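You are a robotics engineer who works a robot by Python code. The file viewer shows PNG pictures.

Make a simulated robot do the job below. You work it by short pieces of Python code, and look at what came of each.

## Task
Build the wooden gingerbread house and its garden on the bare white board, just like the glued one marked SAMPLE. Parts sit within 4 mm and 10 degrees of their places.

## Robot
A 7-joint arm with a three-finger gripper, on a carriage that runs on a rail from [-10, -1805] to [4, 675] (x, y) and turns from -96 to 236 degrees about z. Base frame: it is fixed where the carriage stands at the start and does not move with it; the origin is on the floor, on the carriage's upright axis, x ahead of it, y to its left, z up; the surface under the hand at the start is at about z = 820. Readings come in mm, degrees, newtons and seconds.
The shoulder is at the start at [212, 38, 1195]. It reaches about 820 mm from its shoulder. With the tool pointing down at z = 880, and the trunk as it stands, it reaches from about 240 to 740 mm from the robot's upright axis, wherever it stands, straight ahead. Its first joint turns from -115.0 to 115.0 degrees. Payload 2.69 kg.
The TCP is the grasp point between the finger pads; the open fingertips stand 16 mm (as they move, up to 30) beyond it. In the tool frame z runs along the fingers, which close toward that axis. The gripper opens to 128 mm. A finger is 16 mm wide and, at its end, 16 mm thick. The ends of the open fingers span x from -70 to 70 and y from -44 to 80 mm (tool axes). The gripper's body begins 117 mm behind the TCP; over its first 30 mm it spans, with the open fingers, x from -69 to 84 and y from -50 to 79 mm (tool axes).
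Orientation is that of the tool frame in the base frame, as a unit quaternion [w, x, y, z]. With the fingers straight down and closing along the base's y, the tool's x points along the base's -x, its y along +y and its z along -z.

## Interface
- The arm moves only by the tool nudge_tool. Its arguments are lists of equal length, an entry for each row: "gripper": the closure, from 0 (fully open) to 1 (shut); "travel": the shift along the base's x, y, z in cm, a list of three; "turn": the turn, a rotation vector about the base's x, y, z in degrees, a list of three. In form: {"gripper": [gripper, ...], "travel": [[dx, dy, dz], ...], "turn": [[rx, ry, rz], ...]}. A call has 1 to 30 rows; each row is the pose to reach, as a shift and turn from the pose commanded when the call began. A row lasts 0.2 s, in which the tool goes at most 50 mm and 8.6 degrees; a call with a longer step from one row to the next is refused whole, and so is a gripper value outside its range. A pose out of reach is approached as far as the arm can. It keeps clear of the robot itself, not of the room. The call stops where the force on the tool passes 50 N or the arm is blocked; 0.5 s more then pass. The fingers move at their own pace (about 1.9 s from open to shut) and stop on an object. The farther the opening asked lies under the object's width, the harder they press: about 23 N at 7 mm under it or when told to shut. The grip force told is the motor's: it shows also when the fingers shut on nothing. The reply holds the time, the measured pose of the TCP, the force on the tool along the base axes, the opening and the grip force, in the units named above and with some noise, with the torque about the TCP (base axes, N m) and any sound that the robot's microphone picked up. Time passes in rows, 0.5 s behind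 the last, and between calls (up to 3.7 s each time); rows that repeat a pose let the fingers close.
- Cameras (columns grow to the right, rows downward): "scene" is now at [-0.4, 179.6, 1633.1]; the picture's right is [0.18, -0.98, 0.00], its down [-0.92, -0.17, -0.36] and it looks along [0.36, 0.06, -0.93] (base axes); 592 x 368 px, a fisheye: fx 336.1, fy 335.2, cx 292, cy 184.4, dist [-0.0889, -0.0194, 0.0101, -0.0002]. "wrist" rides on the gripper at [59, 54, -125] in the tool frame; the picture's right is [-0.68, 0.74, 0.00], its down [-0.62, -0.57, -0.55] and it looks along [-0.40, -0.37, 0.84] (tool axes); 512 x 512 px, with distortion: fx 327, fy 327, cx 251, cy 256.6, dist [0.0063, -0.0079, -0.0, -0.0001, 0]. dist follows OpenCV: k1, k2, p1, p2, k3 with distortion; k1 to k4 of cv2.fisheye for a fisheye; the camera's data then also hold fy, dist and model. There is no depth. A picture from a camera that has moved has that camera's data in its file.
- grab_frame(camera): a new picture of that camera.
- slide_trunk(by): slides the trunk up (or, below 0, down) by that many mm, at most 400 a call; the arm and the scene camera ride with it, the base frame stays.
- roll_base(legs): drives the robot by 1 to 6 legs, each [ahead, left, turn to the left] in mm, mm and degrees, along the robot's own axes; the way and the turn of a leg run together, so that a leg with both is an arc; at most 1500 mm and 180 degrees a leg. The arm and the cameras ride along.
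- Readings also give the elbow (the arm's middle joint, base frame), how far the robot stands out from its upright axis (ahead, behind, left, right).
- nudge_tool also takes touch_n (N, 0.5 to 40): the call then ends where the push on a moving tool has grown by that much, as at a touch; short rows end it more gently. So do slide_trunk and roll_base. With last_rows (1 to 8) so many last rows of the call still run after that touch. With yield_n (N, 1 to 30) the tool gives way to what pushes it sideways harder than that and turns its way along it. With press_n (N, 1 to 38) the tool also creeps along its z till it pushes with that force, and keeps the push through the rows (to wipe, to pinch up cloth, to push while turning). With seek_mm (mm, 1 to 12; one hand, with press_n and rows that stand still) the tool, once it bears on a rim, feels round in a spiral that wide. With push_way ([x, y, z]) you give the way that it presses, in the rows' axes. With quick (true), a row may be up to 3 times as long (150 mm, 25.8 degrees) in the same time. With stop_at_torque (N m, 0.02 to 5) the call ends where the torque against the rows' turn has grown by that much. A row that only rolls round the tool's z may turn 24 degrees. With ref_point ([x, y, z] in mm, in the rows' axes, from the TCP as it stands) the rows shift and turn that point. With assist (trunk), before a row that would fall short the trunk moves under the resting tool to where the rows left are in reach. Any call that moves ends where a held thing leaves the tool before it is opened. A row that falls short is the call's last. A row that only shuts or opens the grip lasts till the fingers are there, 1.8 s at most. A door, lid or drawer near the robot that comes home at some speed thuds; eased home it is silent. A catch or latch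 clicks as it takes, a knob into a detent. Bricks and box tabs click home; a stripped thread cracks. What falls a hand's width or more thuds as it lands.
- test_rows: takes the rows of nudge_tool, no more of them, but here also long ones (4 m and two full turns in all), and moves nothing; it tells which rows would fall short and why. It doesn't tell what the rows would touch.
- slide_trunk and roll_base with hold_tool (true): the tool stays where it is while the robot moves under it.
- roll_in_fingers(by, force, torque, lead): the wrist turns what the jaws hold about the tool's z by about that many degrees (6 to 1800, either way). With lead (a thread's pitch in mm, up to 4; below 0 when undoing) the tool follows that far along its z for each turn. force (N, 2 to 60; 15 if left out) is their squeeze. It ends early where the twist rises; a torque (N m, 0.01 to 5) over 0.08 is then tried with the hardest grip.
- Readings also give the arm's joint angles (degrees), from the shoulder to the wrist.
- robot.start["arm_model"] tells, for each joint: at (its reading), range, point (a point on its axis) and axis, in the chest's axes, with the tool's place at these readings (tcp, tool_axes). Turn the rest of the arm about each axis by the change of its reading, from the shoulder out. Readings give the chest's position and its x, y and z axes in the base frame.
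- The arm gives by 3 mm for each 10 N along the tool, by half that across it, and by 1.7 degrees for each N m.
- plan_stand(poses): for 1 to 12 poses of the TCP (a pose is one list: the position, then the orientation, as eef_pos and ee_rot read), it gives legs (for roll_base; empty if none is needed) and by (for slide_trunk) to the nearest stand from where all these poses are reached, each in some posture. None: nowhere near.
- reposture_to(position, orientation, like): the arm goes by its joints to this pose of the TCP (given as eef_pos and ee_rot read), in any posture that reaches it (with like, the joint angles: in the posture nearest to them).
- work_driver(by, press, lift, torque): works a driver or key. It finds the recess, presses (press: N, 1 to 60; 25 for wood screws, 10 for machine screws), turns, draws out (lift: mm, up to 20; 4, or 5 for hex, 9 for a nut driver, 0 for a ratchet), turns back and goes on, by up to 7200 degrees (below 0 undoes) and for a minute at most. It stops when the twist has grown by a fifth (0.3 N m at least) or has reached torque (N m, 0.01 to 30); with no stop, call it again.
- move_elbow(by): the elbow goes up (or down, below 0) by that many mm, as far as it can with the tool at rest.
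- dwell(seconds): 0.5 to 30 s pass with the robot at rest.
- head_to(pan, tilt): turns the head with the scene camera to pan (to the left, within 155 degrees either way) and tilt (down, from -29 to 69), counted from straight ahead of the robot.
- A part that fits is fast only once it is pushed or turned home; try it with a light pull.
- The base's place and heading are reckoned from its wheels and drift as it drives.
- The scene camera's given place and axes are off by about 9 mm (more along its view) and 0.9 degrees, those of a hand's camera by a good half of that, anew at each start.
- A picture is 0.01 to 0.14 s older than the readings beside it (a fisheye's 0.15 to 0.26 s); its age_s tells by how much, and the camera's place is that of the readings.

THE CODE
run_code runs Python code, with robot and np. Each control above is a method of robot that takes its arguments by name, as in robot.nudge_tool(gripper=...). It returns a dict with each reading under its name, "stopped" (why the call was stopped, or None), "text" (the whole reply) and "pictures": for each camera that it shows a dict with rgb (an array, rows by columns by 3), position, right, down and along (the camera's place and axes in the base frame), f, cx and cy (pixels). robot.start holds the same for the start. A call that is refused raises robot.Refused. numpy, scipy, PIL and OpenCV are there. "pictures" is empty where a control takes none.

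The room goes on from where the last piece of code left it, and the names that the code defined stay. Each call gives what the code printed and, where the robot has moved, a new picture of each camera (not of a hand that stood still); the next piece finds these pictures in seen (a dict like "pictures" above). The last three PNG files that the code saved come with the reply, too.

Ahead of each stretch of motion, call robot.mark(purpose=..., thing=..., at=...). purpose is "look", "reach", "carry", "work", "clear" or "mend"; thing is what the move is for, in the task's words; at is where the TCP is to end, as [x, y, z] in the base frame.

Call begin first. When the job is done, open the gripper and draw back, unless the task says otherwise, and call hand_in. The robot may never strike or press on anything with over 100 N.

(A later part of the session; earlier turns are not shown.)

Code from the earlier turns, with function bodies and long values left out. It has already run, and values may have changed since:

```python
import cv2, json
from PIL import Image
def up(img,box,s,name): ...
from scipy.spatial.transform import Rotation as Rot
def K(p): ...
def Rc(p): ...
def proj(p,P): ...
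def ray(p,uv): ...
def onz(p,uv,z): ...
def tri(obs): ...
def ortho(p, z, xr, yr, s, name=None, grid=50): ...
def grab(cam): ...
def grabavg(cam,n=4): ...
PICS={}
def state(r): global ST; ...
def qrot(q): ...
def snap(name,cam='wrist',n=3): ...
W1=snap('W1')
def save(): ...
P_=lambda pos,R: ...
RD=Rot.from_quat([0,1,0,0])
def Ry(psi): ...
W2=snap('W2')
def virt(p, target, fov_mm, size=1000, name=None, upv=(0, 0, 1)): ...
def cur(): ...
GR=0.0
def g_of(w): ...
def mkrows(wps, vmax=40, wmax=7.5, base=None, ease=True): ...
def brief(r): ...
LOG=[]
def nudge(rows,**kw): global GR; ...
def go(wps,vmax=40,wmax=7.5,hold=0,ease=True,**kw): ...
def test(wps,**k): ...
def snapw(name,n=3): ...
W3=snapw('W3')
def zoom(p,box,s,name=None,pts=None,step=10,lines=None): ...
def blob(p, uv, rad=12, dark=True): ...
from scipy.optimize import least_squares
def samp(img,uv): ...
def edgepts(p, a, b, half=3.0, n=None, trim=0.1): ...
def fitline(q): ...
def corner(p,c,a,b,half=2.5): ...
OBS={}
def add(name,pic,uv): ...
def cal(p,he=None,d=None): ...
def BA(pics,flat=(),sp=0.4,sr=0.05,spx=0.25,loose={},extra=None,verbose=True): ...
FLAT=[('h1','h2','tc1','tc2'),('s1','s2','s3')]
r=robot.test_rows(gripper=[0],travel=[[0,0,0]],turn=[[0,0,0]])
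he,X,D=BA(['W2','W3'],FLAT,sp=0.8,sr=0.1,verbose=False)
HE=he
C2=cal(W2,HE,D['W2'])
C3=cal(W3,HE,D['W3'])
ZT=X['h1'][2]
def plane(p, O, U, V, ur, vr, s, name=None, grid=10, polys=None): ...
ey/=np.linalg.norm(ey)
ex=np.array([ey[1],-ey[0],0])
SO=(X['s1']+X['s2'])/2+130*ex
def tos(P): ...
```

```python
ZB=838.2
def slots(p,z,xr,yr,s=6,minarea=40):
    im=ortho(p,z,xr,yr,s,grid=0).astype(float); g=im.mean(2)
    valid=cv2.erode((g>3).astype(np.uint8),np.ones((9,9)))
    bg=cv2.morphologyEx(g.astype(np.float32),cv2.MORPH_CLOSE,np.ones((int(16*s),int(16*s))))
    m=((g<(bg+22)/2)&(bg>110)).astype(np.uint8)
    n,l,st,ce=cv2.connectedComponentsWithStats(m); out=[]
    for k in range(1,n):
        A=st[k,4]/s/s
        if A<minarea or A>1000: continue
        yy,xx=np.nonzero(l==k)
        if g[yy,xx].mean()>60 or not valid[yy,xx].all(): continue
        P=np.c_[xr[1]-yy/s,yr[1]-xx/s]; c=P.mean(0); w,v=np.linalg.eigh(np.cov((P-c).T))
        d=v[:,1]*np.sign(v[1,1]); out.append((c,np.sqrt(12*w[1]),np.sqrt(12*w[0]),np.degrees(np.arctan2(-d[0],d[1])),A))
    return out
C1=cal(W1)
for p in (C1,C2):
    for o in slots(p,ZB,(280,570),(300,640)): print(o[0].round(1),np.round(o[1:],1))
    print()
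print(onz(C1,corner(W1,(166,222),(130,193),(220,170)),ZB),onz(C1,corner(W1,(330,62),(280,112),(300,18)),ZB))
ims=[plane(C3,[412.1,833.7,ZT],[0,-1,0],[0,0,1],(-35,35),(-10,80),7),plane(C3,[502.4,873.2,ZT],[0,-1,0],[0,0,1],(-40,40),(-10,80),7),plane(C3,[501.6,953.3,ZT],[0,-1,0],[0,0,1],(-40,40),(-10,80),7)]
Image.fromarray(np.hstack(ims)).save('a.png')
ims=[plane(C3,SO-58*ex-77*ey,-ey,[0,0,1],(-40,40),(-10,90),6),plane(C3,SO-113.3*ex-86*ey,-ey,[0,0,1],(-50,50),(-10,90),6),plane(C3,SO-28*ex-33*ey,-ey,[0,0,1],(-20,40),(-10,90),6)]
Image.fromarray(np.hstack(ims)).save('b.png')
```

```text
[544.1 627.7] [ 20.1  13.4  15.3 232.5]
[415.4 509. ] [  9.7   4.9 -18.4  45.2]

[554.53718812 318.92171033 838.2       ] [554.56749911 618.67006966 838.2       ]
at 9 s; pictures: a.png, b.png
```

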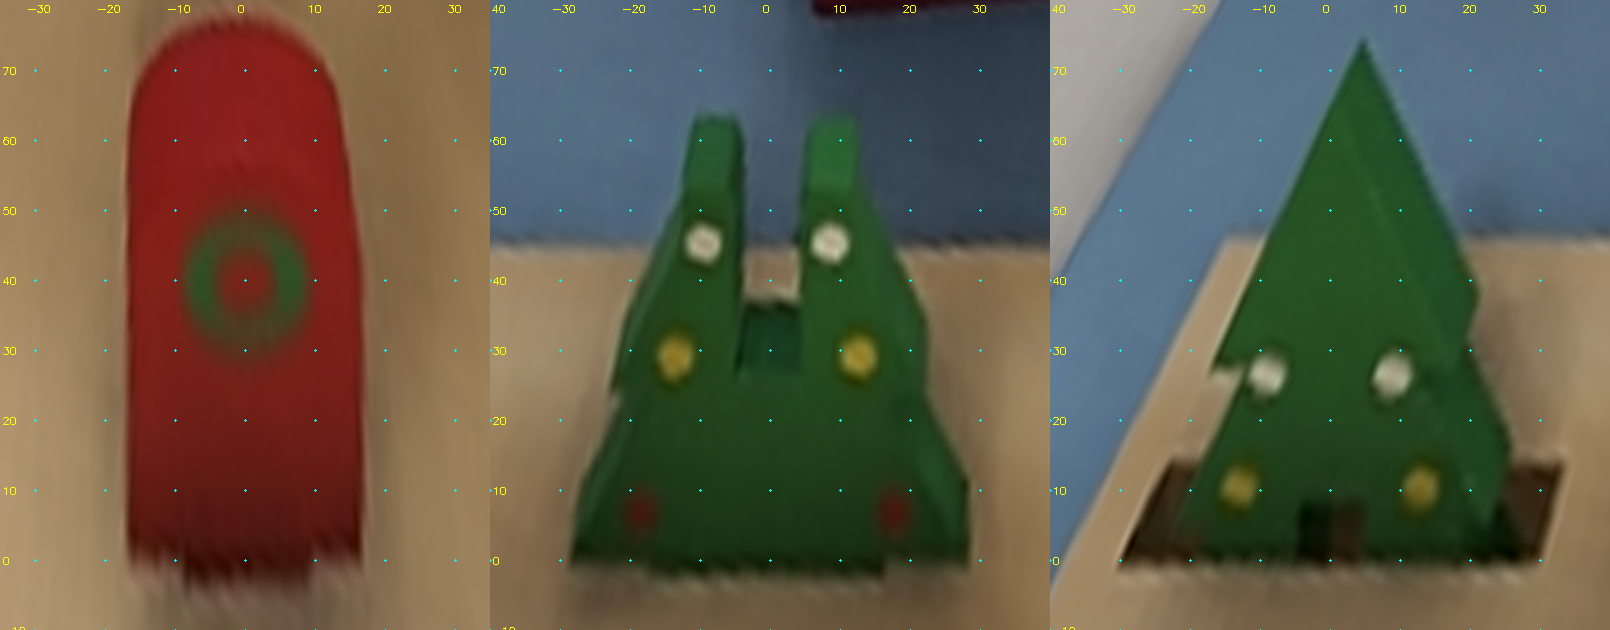

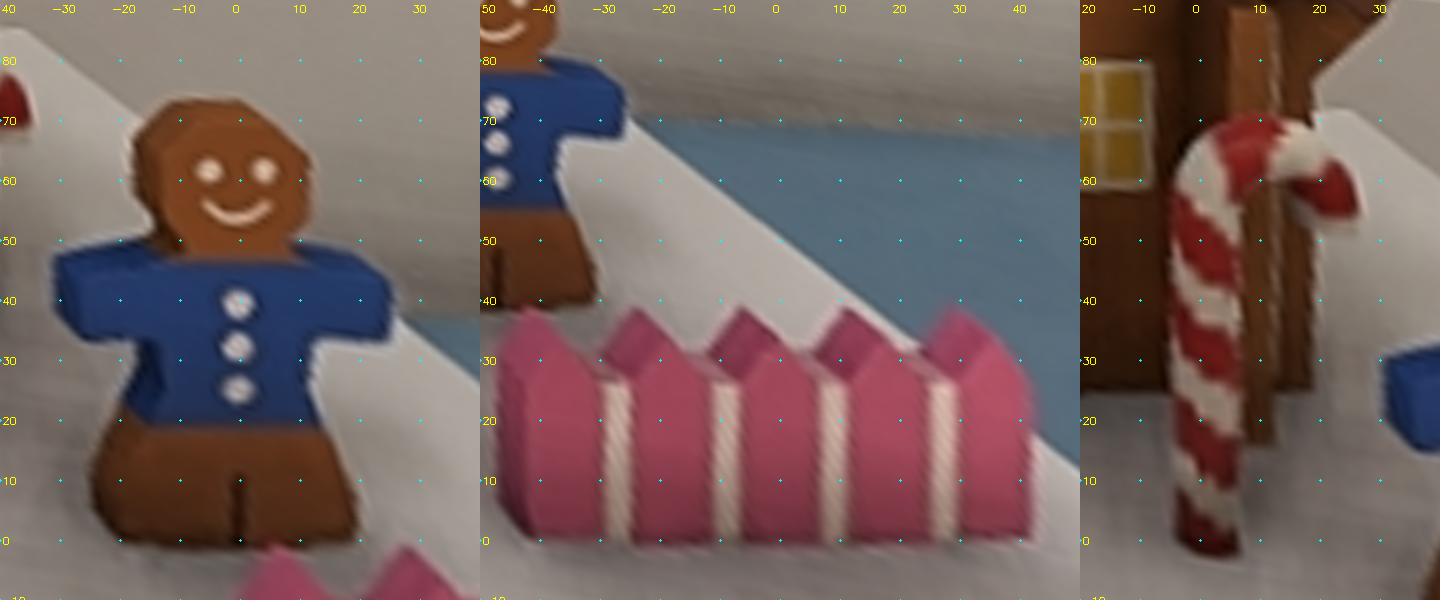

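```python
def slots(p,z,xr,yr,s=6,minarea=40):
    im=ortho(p,z,xr,yr,s,grid=0).astype(float); g=im.mean(2)
    bg=cv2.morphologyEx(g.astype(np.float32),cv2.MORPH_CLOSE,np.ones((int(16*s),int(16*s))))
    bg=cv2.GaussianBlur(cv2.medianBlur(cv2.morphologyEx(cv2.medianBlur(g.astype(np.uint8),int(4*s)|1),cv2.MORPH_CLOSE,np.ones((int(16*s),int(16*s)))),5),(0,0),s).astype(float)
    m=((g<(bg+22)/2)&(bg>100)).astype(np.uint8)
    n,l,st,ce=cv2.connectedComponentsWithStats(m); out=[]
    for k in range(1,n):
        A=st[k,4]/s/s
        if A<minarea or A>1000: continue
        yy,xx=np.nonzero(l==k)
        if g[yy,xx].mean()>60: continue
        P=np.c_[xr[1]-yy/s,yr[1]-xx/s]; c=P.mean(0); w,v=np.linalg.eigh(np.cov((P-c).T))
        uv=proj(p,np.c_[P,np.full(len(P),z)])
        if uv.min()<2 or uv.max()>509: continue
        d=v[:,1]*np.sign(v[1,1]); out.append((c,np.sqrt(12*w[1]),np.sqrt(12*w[0]),np.degrees(np.arctan2(-d[0],d[1])),A))
    return out
for p in (C1,C2):
    for o in slots(p,ZB,(280,570),(300,640)): print(o[0].round(1),np.round(o[1:],1))
    print()
ortho(C1,ZB,(280,570),(300,660),3.5,'a.png');
```

```text
[556.1 425.1] [291.3   2.9   0.4 325.2]
[544.2 627.4] [ 21.8  17.   -4.6 194.9]
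[519.5 468.9] [ 44.8   8.5  -0.  378.6]
[439.7 468.7] [ 6.480e+01  8.600e+00 -1.000e-01  5.576e+02]
[426.7 468.7] [ 16.8   8.6  -0.  144.5]
[394.7 502.6] [ 9.3  9.2 81.2 89.3]
[394.8 434.7] [ 9.2  9.1 49.7 87.1]
[366.7 393.7] [ 2.490e+01  8.700e+00 -2.000e-01  2.165e+02]
[312.8 383.7] [ 54.7   8.7   0.  476.9]

[556.8 382.1] [ 68.4   2.1  -0.2 137.4]
[556.7 456.3] [42.2  1.8 -0.9 58.2]
[548.8 624.8] [12.3  7.6 -8.6 76.1]
[519.9 468.7] [ 4.430e+01  8.400e+00 -2.000e-01  3.726e+02]
[395.2 502.5] [  9.1   8.8 -70.2  83.8]
[385.3 581.4] [ 3.250e+01  8.600e+00 -2.000e-01  2.809e+02]
at 9 s; pictures: a.png
```

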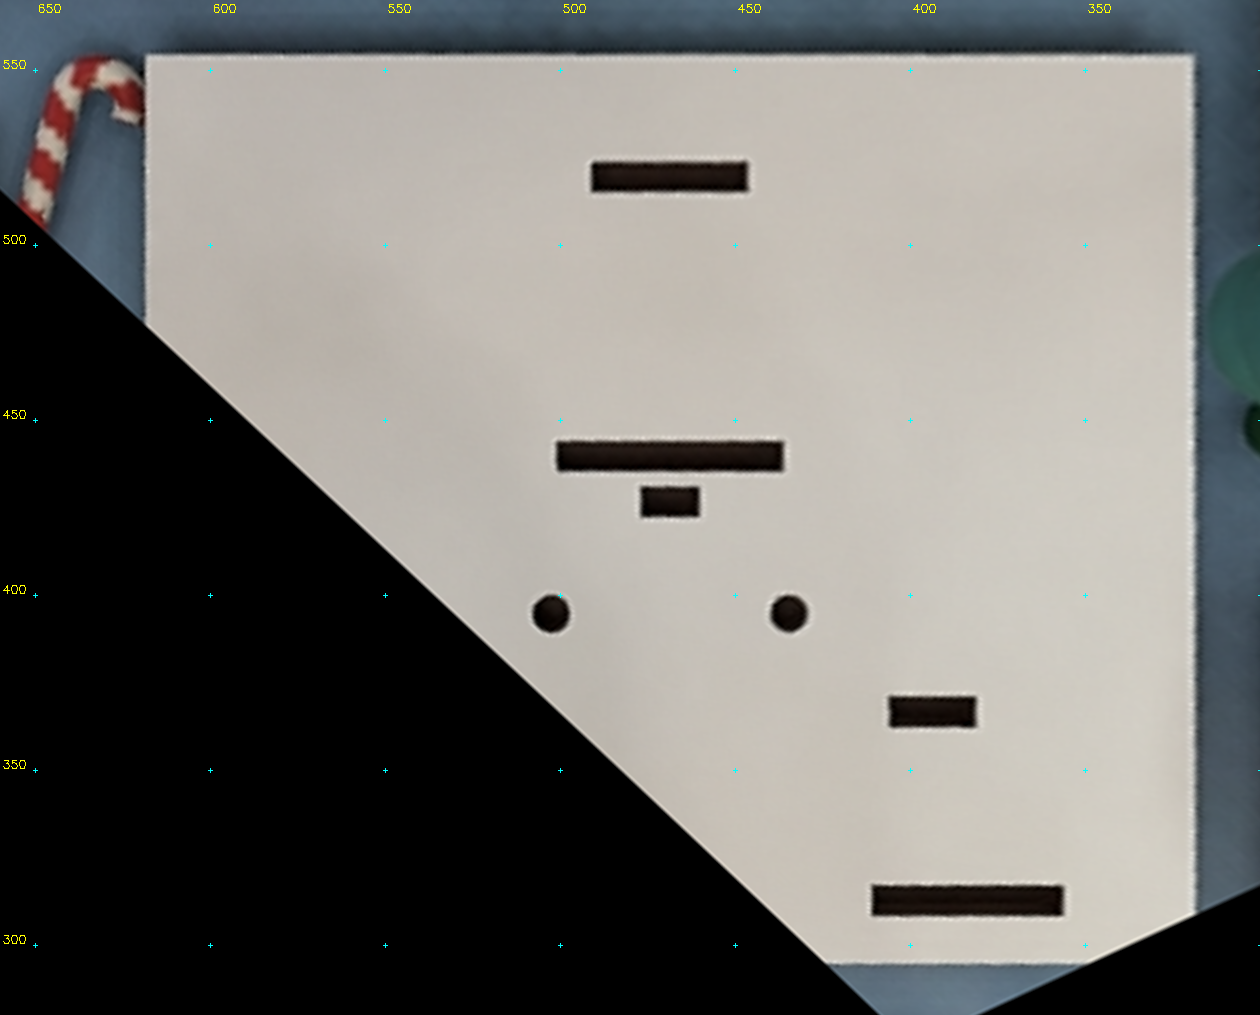

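```python
CMD=[np.array([414.2,834.1,1000.6]),Ry(29.9)]
def cur(): return CMD[0].copy(),CMD[1]
def meas(): return np.array(ST['eef_pos'],float), qrot(ST['ee_rot'])
def nudge(rows,**kw):
    global GR
    r=state(robot.nudge_tool(**rows,**kw)); GR=rows['gripper'][-1]
    p=CMD[0]+10*np.array(rows['travel'][-1]); R=Rot.from_rotvec(rows['turn'][-1],degrees=True)*CMD[1]
    mp,mR=meas()
    special=any(k in kw for k in('press_n','yield_n','seek_mm'))
    if r['stopped'] or special or np.linalg.norm(mp-p)>6:
        CMD[0]=mp
        CMD[1]=R if np.degrees((mR*R.inv()).magnitude())<0.8 else mR
    else: CMD[0]=p;CMD[1]=R
    brief(r); print('    meas-plan',np.round(mp-p,1),np.round((mR*R.inv()).as_rotvec(degrees=True),1))
    LOG.append({k:v for k,v in r.items() if k!='pictures'}); LOG[-1]['plan']=p
    return r
def snapw(name,n=3):
    p=snap(name,'wrist',n); p['eef']=meas(); p['cmd']=cur(); p['width']=ST['width']; p['J']=ST['joint angles']
    print(name,'cam in tool (meas, cmd)',p['eef'][1].inv().apply(p['position']-p['eef'][0]).round(1),p['cmd'][1].inv().apply(p['position']-p['cmd'][0]).round(1))
    save(); return p
robot.mark(purpose='reach',thing='door',at=[412,833.7,942])
go([([412.1,833.7,942],Ry(30),g_of(46))],vmax=20,hold=1)
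W4=snapw('W4')
zoom(W4,(60,60,460,460),2.8,'a.png',step=20);
```

```text
t 11.4 pos [412.4, 832.6, 941.3] rotvec vs down [ 0.1  0.  29.9] F [-0.3, 0.2, -1.0] T [-0.02, -0.03, 0.01] w 46.6 gf 0.2 J [-17.6, -19.1, 30.0, 140.8, -2.0, 10.7, 2.8] STOP: None
    ["joints allow a turn about the tool's z of: [190.0, -180.0]"]
    meas-plan [ 0.3 -1.1 -0.7] [ 0.1  0.  -0.1]
W4 cam in tool (meas, cmd) [  59.1   55.7 -126. ] [  59.3   54.5 -125.4]
at 11 s; pictures: scene, wrist, a.png
```

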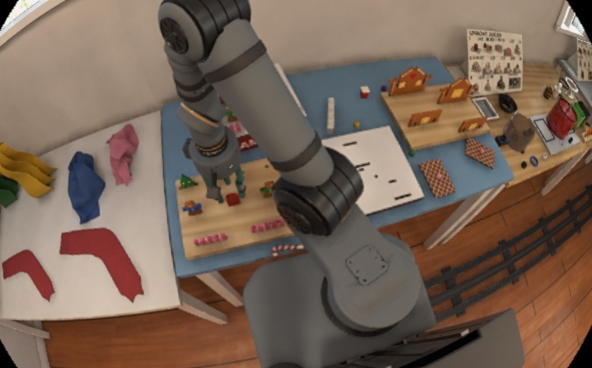

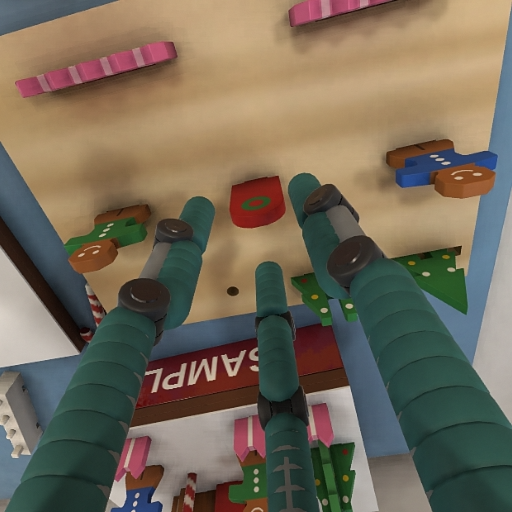

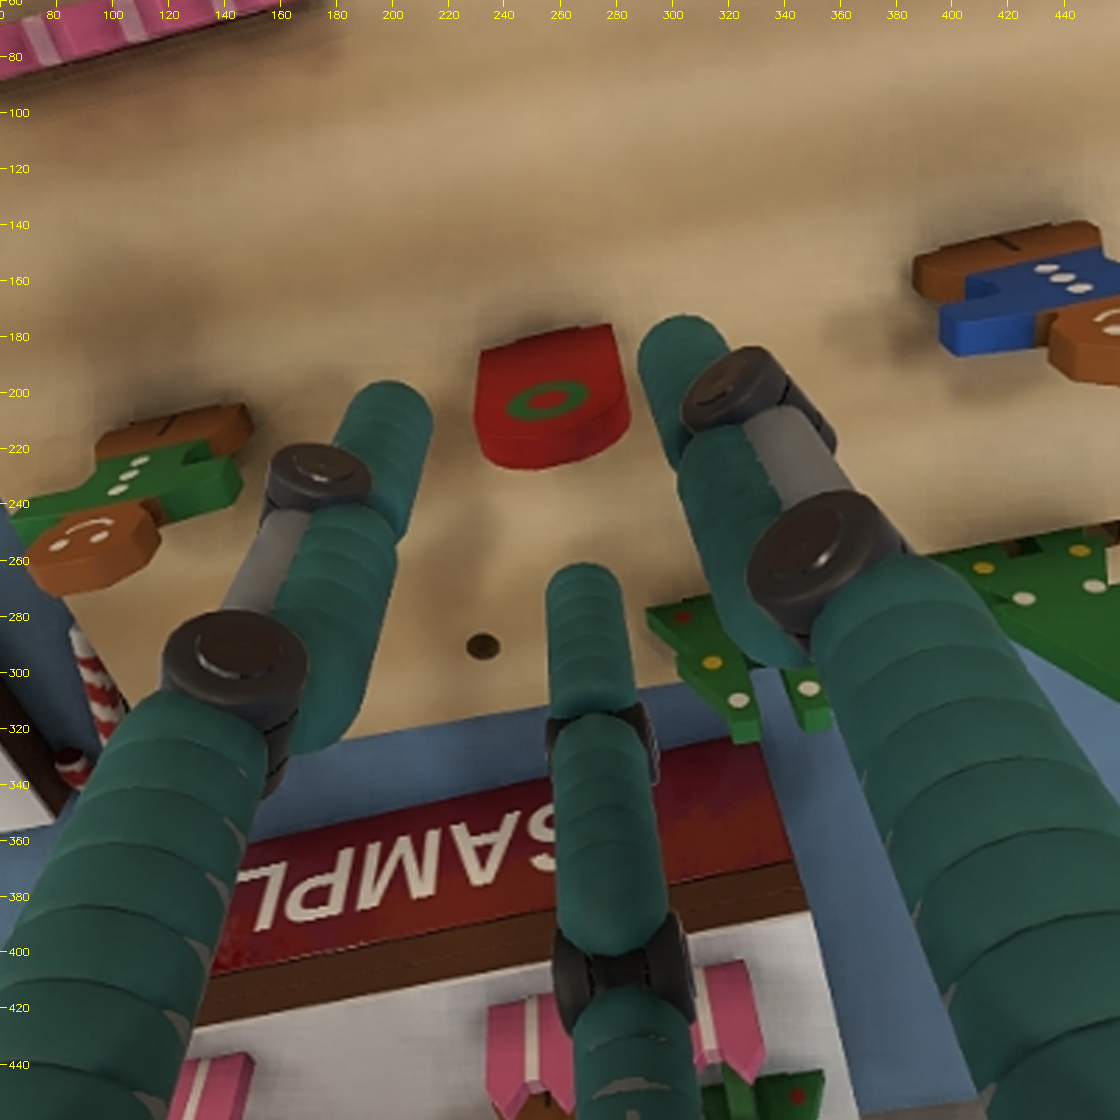

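```python
OFF=np.array([59.,54.5,-125.3])
RCT=np.mean([p['eef'][1].inv().apply(Rc(p)) for p in (W2,W3,W4)],0); u,s,vt=np.linalg.svd(RCT); RCT=u@vt
def toolcam(p,he=None):
    q=dict(p.get('raw',p)); q.update(position=OFF.copy(),right=RCT[0],down=RCT[1],along=RCT[2]); return cal(q,he)
def tool_of(c):
    # tool pose that belongs to a calibrated camera c
    t=toolcam(c); R=Rc(c).T@Rc(t); return c['position']-R@t['position'],Rot.from_matrix(R)
def tealness(rgb):
    f=rgb.astype(float); return (f[...,1]-f[...,0])/(f.sum(-1)+30)
def outline(p,poly,half=3):
    out=[]
    for a,b in zip(poly[:-1],poly[1:]):
        out+=list(edgepts(p,a,b,half,n=max(int(np.hypot(*(np.array(a)-b))/3),2),trim=0.15))
    return np.array(out)
SIL={}
SIL['W4',2]=outline(W4,[(181,214),(186,202),(192,197),(200,196),(208,200),(214,208),(213,216),(205,248)])
SIL['W4',1]=outline(W4,[(301,224),(289,196),(288,186),(292,177),(300,173),(309,173),(316,178),(319,183)])
SIL['W4',3]=outline(W4,[(257,300),(255,273),(258,265),(264,261.5),(272,261),(279,265),(282,272),(286,302)])
SIL['W1',2]=outline(W1,[(72,205),(95,187),(104,183),(114,184),(122,190),(125.5,200),(122,210),(93,246)])
SIL['W1',1]=outline(W1,[(408,178),(376,158),(369,149),(367,138),(371,126),(380,119),(391,116),(402,119),(418,126)])
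SIL['W1',3]=outline(W1,[(273,384),(270,344),(272,334),(278,330),(286,329),(293,333),(296,341),(302,380)])
AZ={1:90,2:-30,3:210}
def fsdf(P,k,R,zt,tilt,a,b,hc,tap):
    az=np.radians(AZ[k]); er=np.array([np.cos(az),np.sin(az),0]); et=np.array([-np.sin(az),np.cos(az),0])
    rr=P@er-R; tt=P@et; zz=P[...,2]-zt; c,s=np.cos(np.radians(tilt)),np.sin(np.radians(tilt))
    l=-(zz*c-rr*s); rad=rr*c+zz*s   # l: back from the tip
    sc=1+tap*np.maximum(l-hc,0)/100
    q=np.sqrt((rad/b/sc)**2+(tt/a/sc)**2+(np.minimum(l-hc,0)/hc)**2)
    return (q-1)*a
def silres(c,uv,k,*par):
    v=ray(c,uv); t=np.arange(90,230,0.5)
    P=c['position']+v[:,None,:]*t[None,:,None]
    return fsdf(P,k,*par).min(1)
def fres(x,he):
    c=toolcam(W4,he); r=[]
    for (n,k),uv in SIL.items():
        R,zt,tl=(x[0],x[1],x[2]) if n=='W1' else (x[3],x[4],x[5])
        r.append(silres(c,uv,k,R,zt,tl,*x[6:10])/0.15/np.sqrt(len(uv)/8))
    r.append([(x[1]-16)/0.7,(x[0]-72)/1.0])
    return np.concatenate(r)
s=least_squares(lambda y:np.r_[fres(y[6:],y[:6]),y[:3]/3,(y[3:6]-[.33,.18,.16])/[.17,.23,.29]],np.r_[HE,72,16,0,31,29,0,8,8,6,0],loss='soft_l1',diff_step=None,x_scale=1.0)
sd=np.sqrt(np.diag(np.linalg.inv(s.jac.T@s.jac))); print(s.cost); print(s.x.round(2)); print(sd.round(2))
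FX=s.x[6:]
a=zoom(W4,(160,160,340,320),4,pts=np.vstack([SIL['W4',k] for k in(1,2,3)])); b=zoom(W1,(60,100,440,400),640/300,pts=np.vstack([SIL['W1',k] for k in(1,2,3)]))
Image.fromarray(np.hstack([a,b[:640]])).save('a.png')
```

```text
26.20204470942638
[-3.750e+00  1.980e+00 -3.900e-01  4.400e-01  1.100e-01  4.000e-01
  7.031e+01  1.606e+01  8.800e-01  3.038e+01  2.979e+01  1.250e+00
  7.720e+00  7.700e+00  5.490e+00 -3.000e-02]
[0.37 0.84 1.21 0.17 0.13 0.06 0.48 0.69 0.4  0.22 0.75 0.36 0.1  0.08
 1.21 0.06]
at 11 s; pictures: a.png
```

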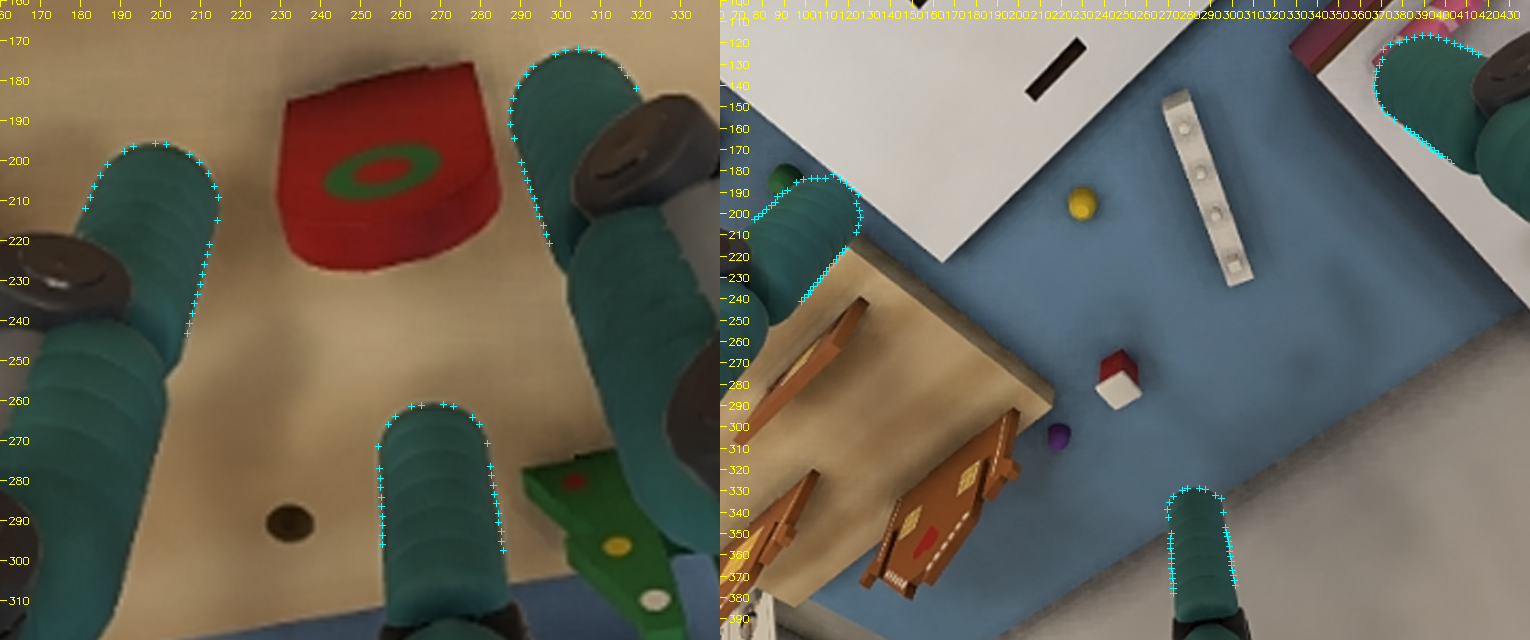

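```python
np.set_printoptions(suppress=True,linewidth=160)
HEF=s.x[:6].copy(); HEC=np.linalg.inv(s.jac.T@s.jac)[:6,:6]; HEL=np.linalg.cholesky(np.linalg.inv(HEC))
def cblob(p,uv,rad=7):
    x,y=int(round(uv[0])),int(round(uv[1])); s=p['rgb'][y-rad:y+rad+1,x-rad:x+rad+1].astype(np.float32)
    big=cv2.resize(s,None,fx=8,fy=8,interpolation=cv2.INTER_CUBIC)
    bg=np.median(np.r_[s[0],s[-1],s[:,0],s[:,-1]],0); fg=s[rad-1:rad+2,rad-1:rad+2].mean((0,1)); d=fg-bg
    m=(((big-bg)@d)/(d@d)>.5).astype(np.uint8); n,l=cv2.connectedComponents(m); k=l[rad*8+4,rad*8+4]
    yy,xx=np.nonzero(l==k); return np.array([(xx.mean()+.5)/8-.5+x-rad,(yy.mean()+.5)/8-.5+y-rad])
add('h2','W4',blob(W4,(232,291),9))
for n,a,b in [('dA1',(309.5,261),(323.5,310)),('dA2',(330,257),(349,305.5)),('dA3',(302.3,252),(314.3,296.5)),('dB1',(395.5,231.5),(425.5,273.5)),('dB2',(416,227.5),(451,269))]:
    add(n,'W3',cblob(W3,a,5)); add(n,'W4',cblob(W4,b,6))
add('s4','W4',corner(W4,(331,323),(305,329),(345,365)))
add('bc1','W4',corner(W4,(79.5,353.5),(45,306),(20,365)))
he,X,D=BA(['W2','W3','W4'],FLAT,sp=0.4,sr=0.07,extra=lambda he,X:HEL.T@(he-HEF)*0.7); HE=he
C2,C3,C4=[cal(PICS[k],HE,D[k]) for k in('W2','W3','W4')]
ZT=X['h1'][2]
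print(onz(C4,[(232,185.3),(278,175.2)],ZT).round(1), onz(C3,[(232.5,156.5),(270.8,148)],ZT).round(1))
print(tool_of(C4)[0],cur()[0])
```

```text
he [-3.57  1.62  0.3   0.37  0.05  0.37] sd [0.32 0.77 1.45 0.11 0.11 0.06] cost 22.6
W2 [-0.05 -0.17  0.07 -0.05 -0.03 -0.04]
W3 [ 0.26  0.21 -0.08  0.11 -0.    0.03]
W4 [-0.2  -0.04  0.01 -0.07  0.05  0.02]
h1 [504.8 722.5 845.2] [0.8 0.7 1.8] [0.1, 0.1]
h2 [505.1 792.4 845.1] [0.8 0.5 1.8] [0.1, 0.4, 0.4]
tc1 [532.6 674.3 845.2] [0.9 0.8 1.8] [0.1, 0.0]
tc2 [296.9 675.3 845.2] [0.9 0.8 1.8] [0.0, 0.0]
bc1 [554.2 617.9 839. ] [1.  1.  1.9] [0.1, 0.1, 0.1]
s1 [584.8 874.8 898.1] [0.9 0.5 1.7] [0.1, 0.1]
s2 [606.9 575.3 898.1] [1.  1.2 1.8] [0.3, 0.2]
s3 [843.9 894.4 898.2] [1.8 0.8 1.8] [0.1, 0.2]
s4 [581.1 874.1 828.8] [1.  0.6 1.9] [0.2, 1.8, 0.5]
dA1 [505.7 863.8 886.3] [1.9 0.5 2.6] [0.0, 0.0]
dA2 [505.9 882.2 886.2] [1.9 0.6 2.7] [0.0, 0.0]
dA3 [505.8 859.7 869.7] [2.  0.5 2.9] [0.0, 0.0]
dB1 [507.6 946.3 863.6] [2.1 1.3 3.1] [0.1, 0.0]
dB2 [508.  965.  863.2] [2.1 1.5 3.1] [0.0, 0.0]
[[412.1 816.4 845.2]
 [412.2 849.5 845.2]] [[412.  816.4 845.2]
 [412.5 849.8 845.2]]
[411.29887723 833.3734801  941.90867039] [412.1 833.7 942. ]
at 11 s; pictures: none, as the robot has not moved
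```

```python
del OBS['s4']['W4']
he,X,D=BA(['W2','W3','W4'],FLAT,sp=0.4,sr=0.07,extra=lambda he,X:HEL.T@(he-HEF)*0.7,verbose=False); HE=he; print(X['s4'],X['h1'],X['bc1'])
def cat(*rs): return {k:sum([list(r[k]) for r in rs],[]) for k in rs[0]}
def griprow(rows,g,n=1):
    rows={k:list(v) for k,v in rows.items()}
    for i in range(n):
        rows['gripper'].append(float(g)); rows['travel'].append(rows['travel'][-1] if rows['travel'] else [0,0,0]); rows['turn'].append(rows['turn'][-1] if rows['turn'] else [0,0,0])
    return rows
EMPTY=dict(gripper=[],travel=[],turn=[])
robot.mark(purpose='reach',thing='door',at=[412.6,833.3,899])
nudge(griprow(mkrows([([412.6,833.3,899],None,None)],vmax=15),1.0,2))
W5=snapw('W5')
zoom(W5,(160,140,360,340),5,'a.png',step=20);
```

```text
he [-3.64  1.48  0.28  0.34  0.07  0.38] sd [0.32 0.77 1.44 0.11 0.11 0.06] cost 6.1
[582.61583486 874.40652074 823.27259467] [504.84308799 722.41982346 845.10570188] [554.2654777  617.99390752 839.07448263]
t 13.7 pos [412.5, 832.5, 897.7] rotvec vs down [ 0.   0.1 29.9] F [0.2, -0.9, 0.0] T [0.0, 0.02, -0.05] w 14.0 gf 23.1 J [-16.9, -20.3, 40.6, 139.9, 2.4, -0.4, 4.5] STOP: None
    ['mean force: [-0.84, 0.15, -0.21]', "joints allow a turn about the tool's z of: [330.0, -340.0]"]
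    meas-plan [-0.1 -0.8 -1.3] [-0.   0.1 -0.1]
W5 cam in tool (meas, cmd) [  59.9   55.2 -124.1] [  60.    54.6 -122.9]
at 14 s; pictures: scene, wrist, a.png
```

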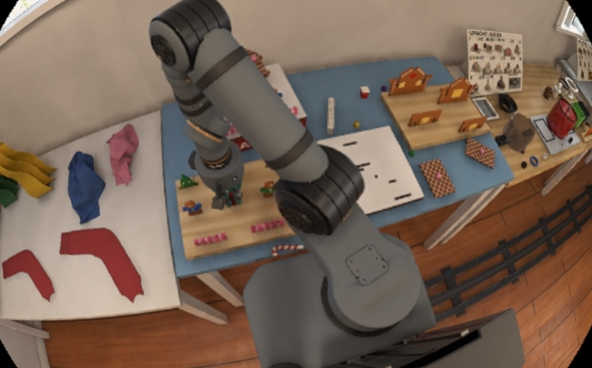

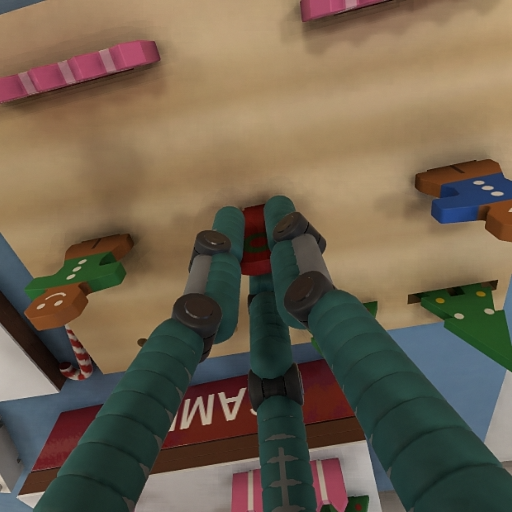

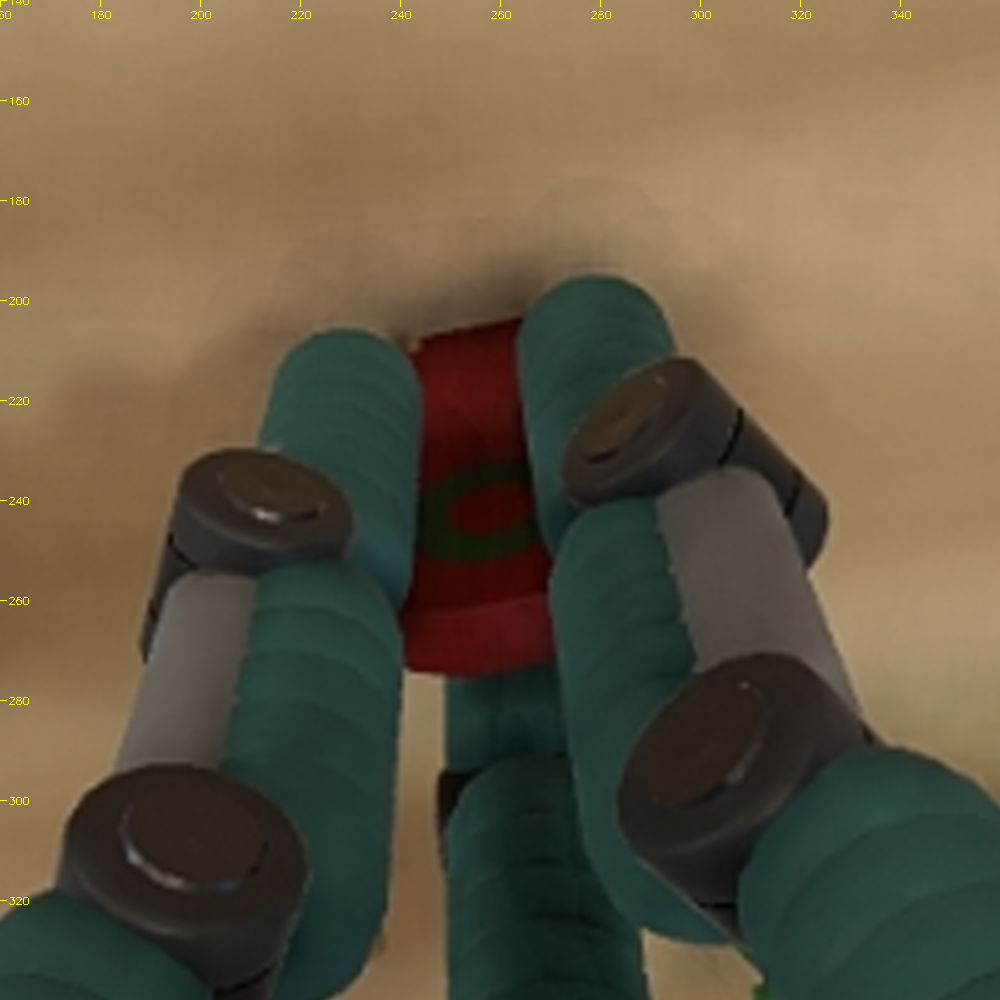

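```python
wp=[([412.6,833.3,940],None,None),([414,810,998],None,None),([421,690,1000],None,None),([422.3,500,985],None,None),([422.3,468,955],None,None)]
rows=mkrows(wp,vmax=35)
t=robot.test_rows(**rows); print(t['text'],len(rows['gripper']))
print(robot.plan_stand(poses=[P_(p,Ry(30)) for p in ([422,468,890],[309,383,880],[309,553,880],[318,740,880],[318,900,880],[503,953,900])])['text'])
```

```text
every row is in reach 15
legs: []
by: 100.0
at 14 s; pictures: scene, wrist
```

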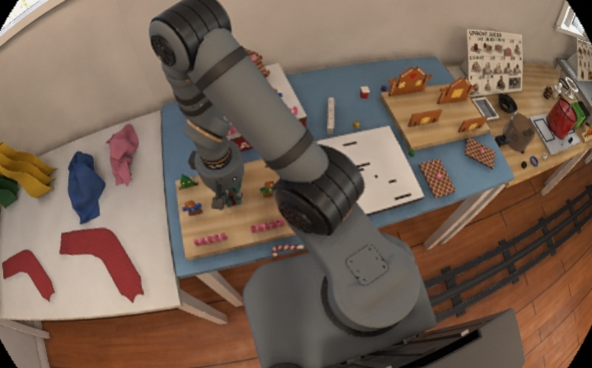

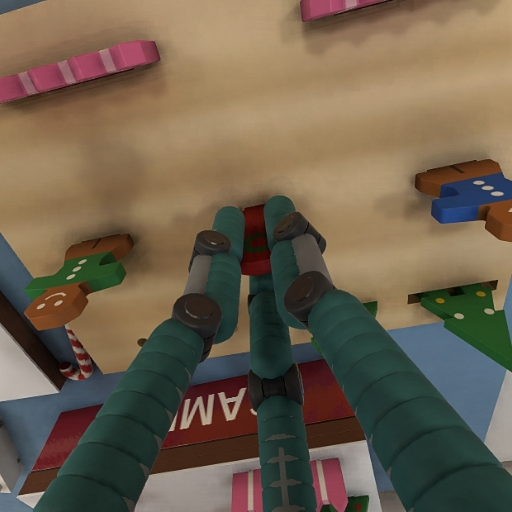

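```python
robot.mark(purpose='carry',thing='door',at=[422.3,468,891])
r=state(robot.slide_trunk(by=100)); brief(r); print(r['trunk travel left (down, up)'])
CMD[0]=CMD[0]+[0,0,100]
W6=snapw('W6')
wp=[([420,700,999],None,None),([422.3,520,985],None,None),([422.3,468,950],None,None)]
t=test(wp)
if 'every row' in t['text'] and r['width']>10:
    go(wp,hold=1); W7=snapw('W7')
    a=zoom(W6,(200,150,320,290),5);b=zoom(W7,(200,150,320,290),5); Image.fromarray(np.hstack([a,b])).save('a.png')
```

```text
t 15.5 pos [413.3, 831.8, 997.9] rotvec vs down [ 0.   0.  29.9] F [0.3, -0.7, 0.0] T [0.02, 0.0, -0.01] w 14.0 gf 22.9 J [-17.2, -19.7, 40.6, 140.0, 0.8, -0.6, 5.9] STOP: None
[-932.0, 58.0]
W6 cam in tool (meas, cmd) [  59.    56.8 -124.5] [  59.1   55.2 -123.4]
every row is in reach
t 18.6 pos [420.6, 466.4, 948.1] rotvec vs down [ 0.   0.  29.9] F [0.6, 0.3, -0.4] T [0.02, 0.03, -0.02] w 14.8 gf 22.8 J [52.2, -41.9, 52.0, 132.1, 0.6, -4.8, -39.0] STOP: None
    ["joints allow a turn about the tool's z of: [360.0, -300.0]"]
    meas-plan [-1.7 -1.6 -1.9] [ 0.   0.  -0.1]
W7 cam in tool (meas, cmd) [  58.8   55.5 -125.1] [  60.9   55.  -123.2]
at 19 s; pictures: scene, wrist, a.png
```

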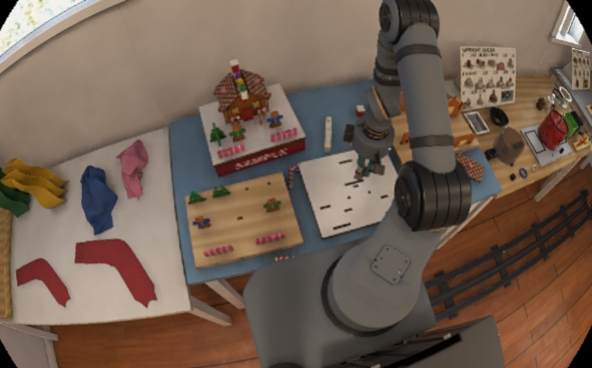

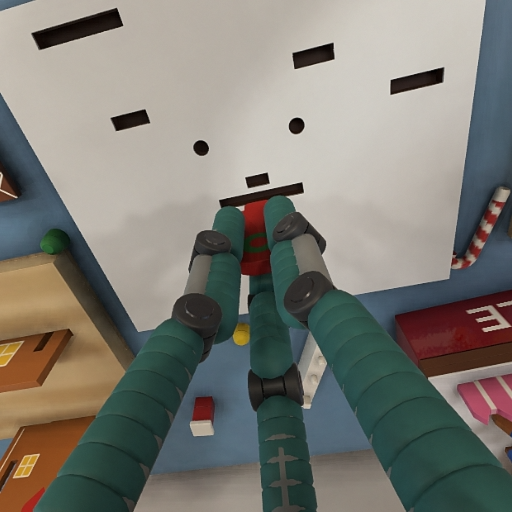

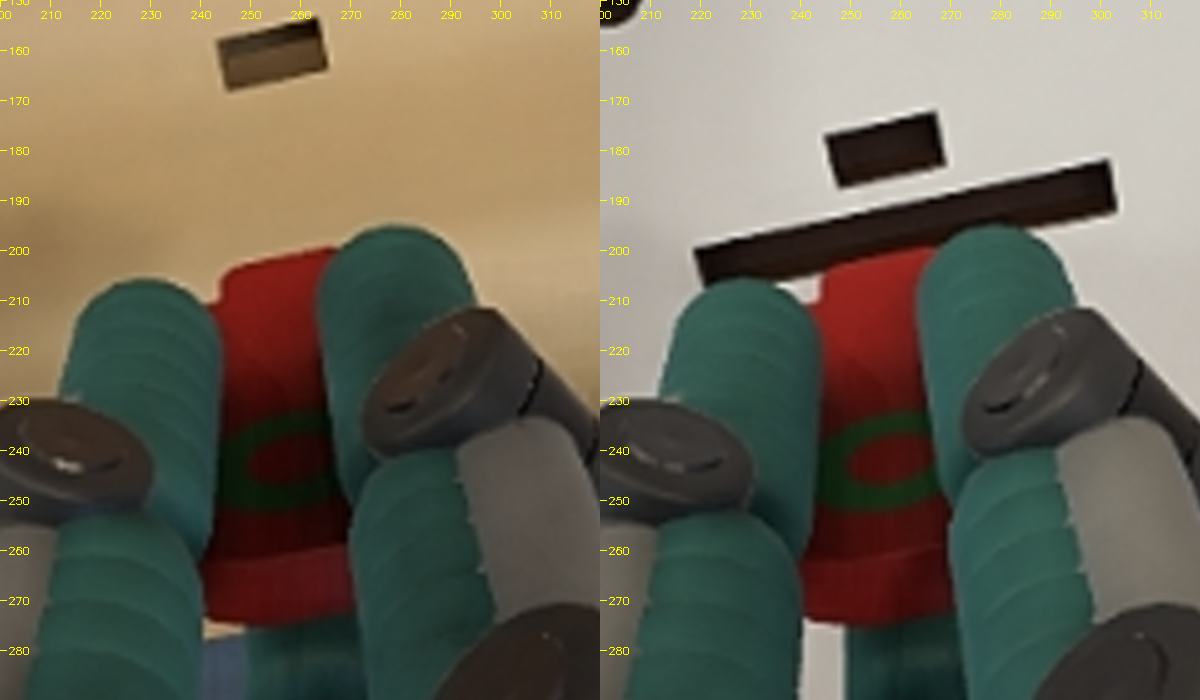

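```python
ZB=839.0;ZT=845.1;ZTAB=823.1
C7=cal(W7)
for o in slots(C7,ZB,(290,550),(325,612)): print((o[0]).round(2),np.round(o[1:],1))
print()
for o in slots(cal(W1),ZB,(290,550),(325,612)): print((o[0]).round(2),np.round(o[1:],1))
C6=cal(W6); 
Image.fromarray(ortho(C6,ZT,(290,545),(660,1010),3.5)).save('a.png')
print(tool_of(cal(W5))[0],tool_of(C6)[0],tool_of(C7)[0])
```

```text
[483.65 505.09] [ 33.4   6.5 -68.1 181.3]
[479.72 399.99] [25.8  3.3 58.6 63.1]
[438.43 465.22] [ 83.7   8.8  -0.1 278.8]
[425.68 468.1 ] [ 16.7   8.5  -0.3 142.1]
[394.21 502.06] [ 9.2  9.1  1.5 87.4]
[393.79 434.47] [  9.3   9.1 -18.8  88.6]
[384.74 580.6 ] [ 32.6   8.7  -0.3 283.3]
[365.73 393.85] [ 24.7   8.7  -0.3 215.3]
[356.58 518.22] [ 24.8   8.7  -0.2 215.6]
[312.03 384.21] [ 54.7   8.7  -0.4 476.9]

[518.85 467.97] [ 44.7   8.5  -0.3 378.2]
[439.09 468.11] [ 64.8   8.6  -0.3 556.6]
[426.11 468.2 ] [ 16.8   8.6  -0.4 144.6]
[394.23 502.29] [ 9.3  9.2 75.9 89.2]
[394.06 434.39] [ 9.1  9.1 38.6 86.9]
[365.84 393.54] [ 24.8   8.8  -0.4 217.5]
[311.89 383.74] [ 54.7   8.7  -0.2 476.3]
[411.61076707 832.72745909 896.59777056] [412.18551559 833.69689031 997.15659372] [420.16110027 467.4488819  947.79499288]
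at 19 s; pictures: a.png
```

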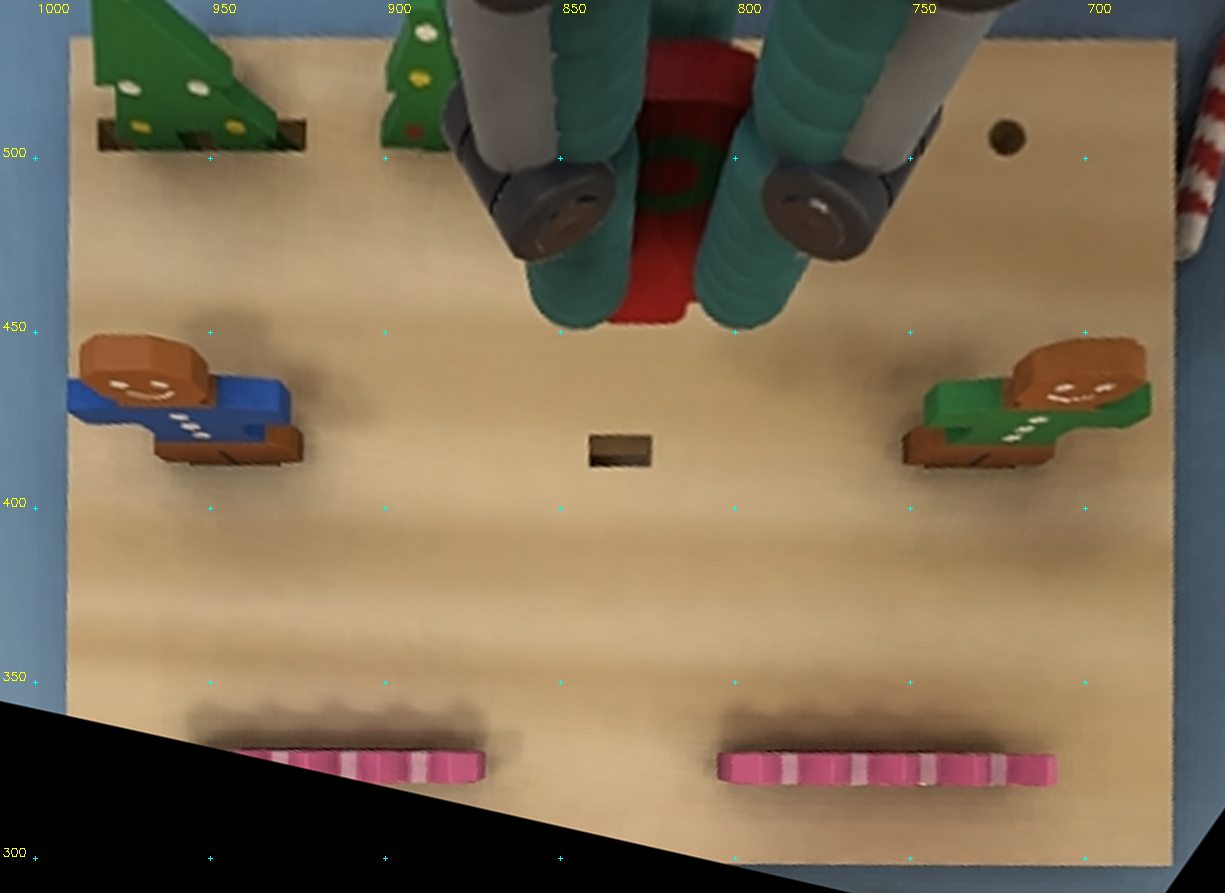

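```python
from scipy.ndimage import gaussian_filter1d
SL=dict(back=(95,0,44.8),front=(15,0,64.8),door=(2,0,16.8),blue=(-58,-75,24.8),green=(-68,50,24.8),tree=(-40,113,32.8),fenceR=(-112,-85,54.8),fenceL=(-112,85,54.8))
HO=dict(caneR=(-30,-34),caneL=(-30,34))
def boardpts(skip=()):
    P=[];N=[];T=[]
    def seg(a,b,n,tag,st=2.5,m=1.5):
        a=np.array(a,float);b=np.array(b,float);L=np.linalg.norm(b-a)
        for t in np.linspace(m/L,1-m/L,max(int(L/st),3)): P.append([*(a+t*(b-a)),0]);N.append([*n,0]);T.append(tag)
    for k,(u,v,L) in SL.items():
        if k in skip: continue
        h=4.4;l=L/2
        seg((u-h,v-l),(u-h,v+l),(-1,0),k);seg((u+h,v-l),(u+h,v+l),(1,0),k);seg((u-h,v-l),(u+h,v-l),(0,-1),k,1.5);seg((u-h,v+l),(u+h,v+l),(0,1),k,1.5)
    for k,(u,v) in HO.items():
        if k in skip: continue
        for a in np.arange(0,360,22.5):
            n=np.array([np.cos(np.radians(a)),np.sin(np.radians(a))]);P.append([*(np.array([u,v])+5.35*n),0]);N.append([*n,0]);T.append(k)
    seg((130,-150),(130,150),(-1,0),'e',8,5);seg((-130,-150),(-130,150),(1,0),'e',8,5);seg((-130,150),(130,150),(0,-1),'e',8,5);seg((-130,-150),(130,-150),(0,1),'e',8,5)
    return np.array(P),np.array(N,float),np.array(T)   # N points to the white side
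BO=np.array([423.7,468.1,839.0]);BYAW=-0.3
def RB(): return Rot.from_euler('z',BYAW,degrees=True)
def b2w(P): return BO+RB().apply(np.array(P,float))
def w2b(P): return RB().inv().apply(np.array(P,float)-BO)
def findedges(c,P,N,half):
    uv=proj(c,P); n=proj(c,P+0.5*N)-uv
    tv=proj(c,P+0.5*np.cross([0,0,1],N))-uv; tv/=np.linalg.norm(tv,axis=1,keepdims=True)+1e-9
    nn=np.c_[-tv[:,1],tv[:,0]]; nn*=np.sign((nn*n).sum(1))[:,None]
    o=np.arange(-half-2,half+2.01,.125)
    ok=((P-c['position'])@c['along']>20)&(uv.min(1)>half+3)&(uv.max(1)<508-half)
    prof=samp(c['rgb'],uv[:,None,:]+o[None,:,None]*nn[:,None,:]); g=prof.mean(2)
    dg=gaussian_filter1d(g,4,axis=1,order=1,mode='nearest'); dg[:,:16]=0; dg[:,-16:]=0
    k=dg.argmax(1); out=np.zeros_like(uv); 
    for i in range(len(P)):
        if not ok[i]: continue
        a=prof[i,max(k[i]-16,0)]; b=prof[i,min(k[i]+16,len(o)-1)]
        teal=(a[1]-a[0])>12 and (a[1]>=a[2]-4)
        if k[i]<=16 or k[i]>=len(o)-17 or b.mean()<95 or b.mean()-a.mean()<45 or (b.max()-b.min())>0.2*b.mean() or teal or (a[0]-a[1])>45: ok[i]=False; continue
        lo,hi=k[i]-8,k[i]+9; w=np.maximum(dg[i,lo:hi]-.5*dg[i,k[i]],0); out[i]=uv[i]+nn[i]*(w@o[lo:hi]/w.sum())
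    return ok,out,nn
SKIP=set()
def locate(p,sp=1.5,sr=0.12,verbose=True,d0=None,halves=(6,3,2)):
    P,N,T=boardpts(SKIP); P=b2w(P); N=RB().apply(N); x=np.zeros(7) 
    if d0 is not None: x[:3]=d0
    for half in halves:
        ok,e,nn=findedges(cal(p,HE,x[:6]),P,N,half)
        def res(x): return np.r_[(((proj(cal(p,HE,x[:6]),P[ok])-e[ok])*nn[ok]).sum(1)+x[6])/0.4,x[:3]/sp,x[3:6]/sr,x[6]/0.3]
        s=least_squares(res,x,loss='cauchy',f_scale=1.0 if half<4 else 4); x=s.x
    rr=res(x)[:ok.sum()]*0.4
    c=cal(p,HE,x[:6]); c['d']=x; c['edges']=(P[ok],e[ok],nn[ok])
    if verbose: print('locate: n',ok.sum(),'mad',round(float(np.median(np.abs(rr))),2),'d',x.round(2),'tool',tool_of(c)[0].round(2),np.round((tool_of(c)[1]*RD.inv()).as_rotvec(degrees=True),2))
    return c
for p in (W1,W2,W7): c=locate(p,sp=3,sr=0.3)
C7=locate(W7)
def gcam(p,psi=30):
    t=toolcam(p); R=Ry(psi); q=dict(t); q.pop('raw'); q.update(position=R.apply(t['position']),right=R.apply(t['right']),down=R.apply(t['down']),along=R.apply(t['along'])); return q
a=plane(gcam(W6),[0.3,0,0],[0,-1,0],[0,0,1],(-22,22),(-80,15),9,grid=5)
b=plane(gcam(W5),[0.3,0,0],[0,-1,0],[0,0,1],(-22,22),(-80,15),9,grid=5)
Image.fromarray(np.hstack([a,b])).save('a.png')
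```

```text
locate: n 320 mad 0.06 d [-1.31 -0.11  0.97  0.01 -0.15 -0.08 -0.06] tool [ 537.96  510.34 1147.5 ] [-0.01 -0.12 -0.52]
locate: n 175 mad 0.06 d [-1.84 -0.32  1.93  0.06 -0.23  0.01 -0.11] tool [ 537.84  812.44 1148.47] [ 0.1  -0.23 -0.45]
locate: n 303 mad 0.07 d [-1.36 -0.37  1.39  0.1  -0.16  0.04 -0.01] tool [419.17 467.35 949.38] [ 0.07 -0.11 30.02]
locate: n 303 mad 0.08 d [-1.33 -0.35  1.39  0.09 -0.16  0.04 -0.01] tool [419.19 467.36 949.38] [ 0.06 -0.1  30.02]
at 19 s; pictures: a.png
```

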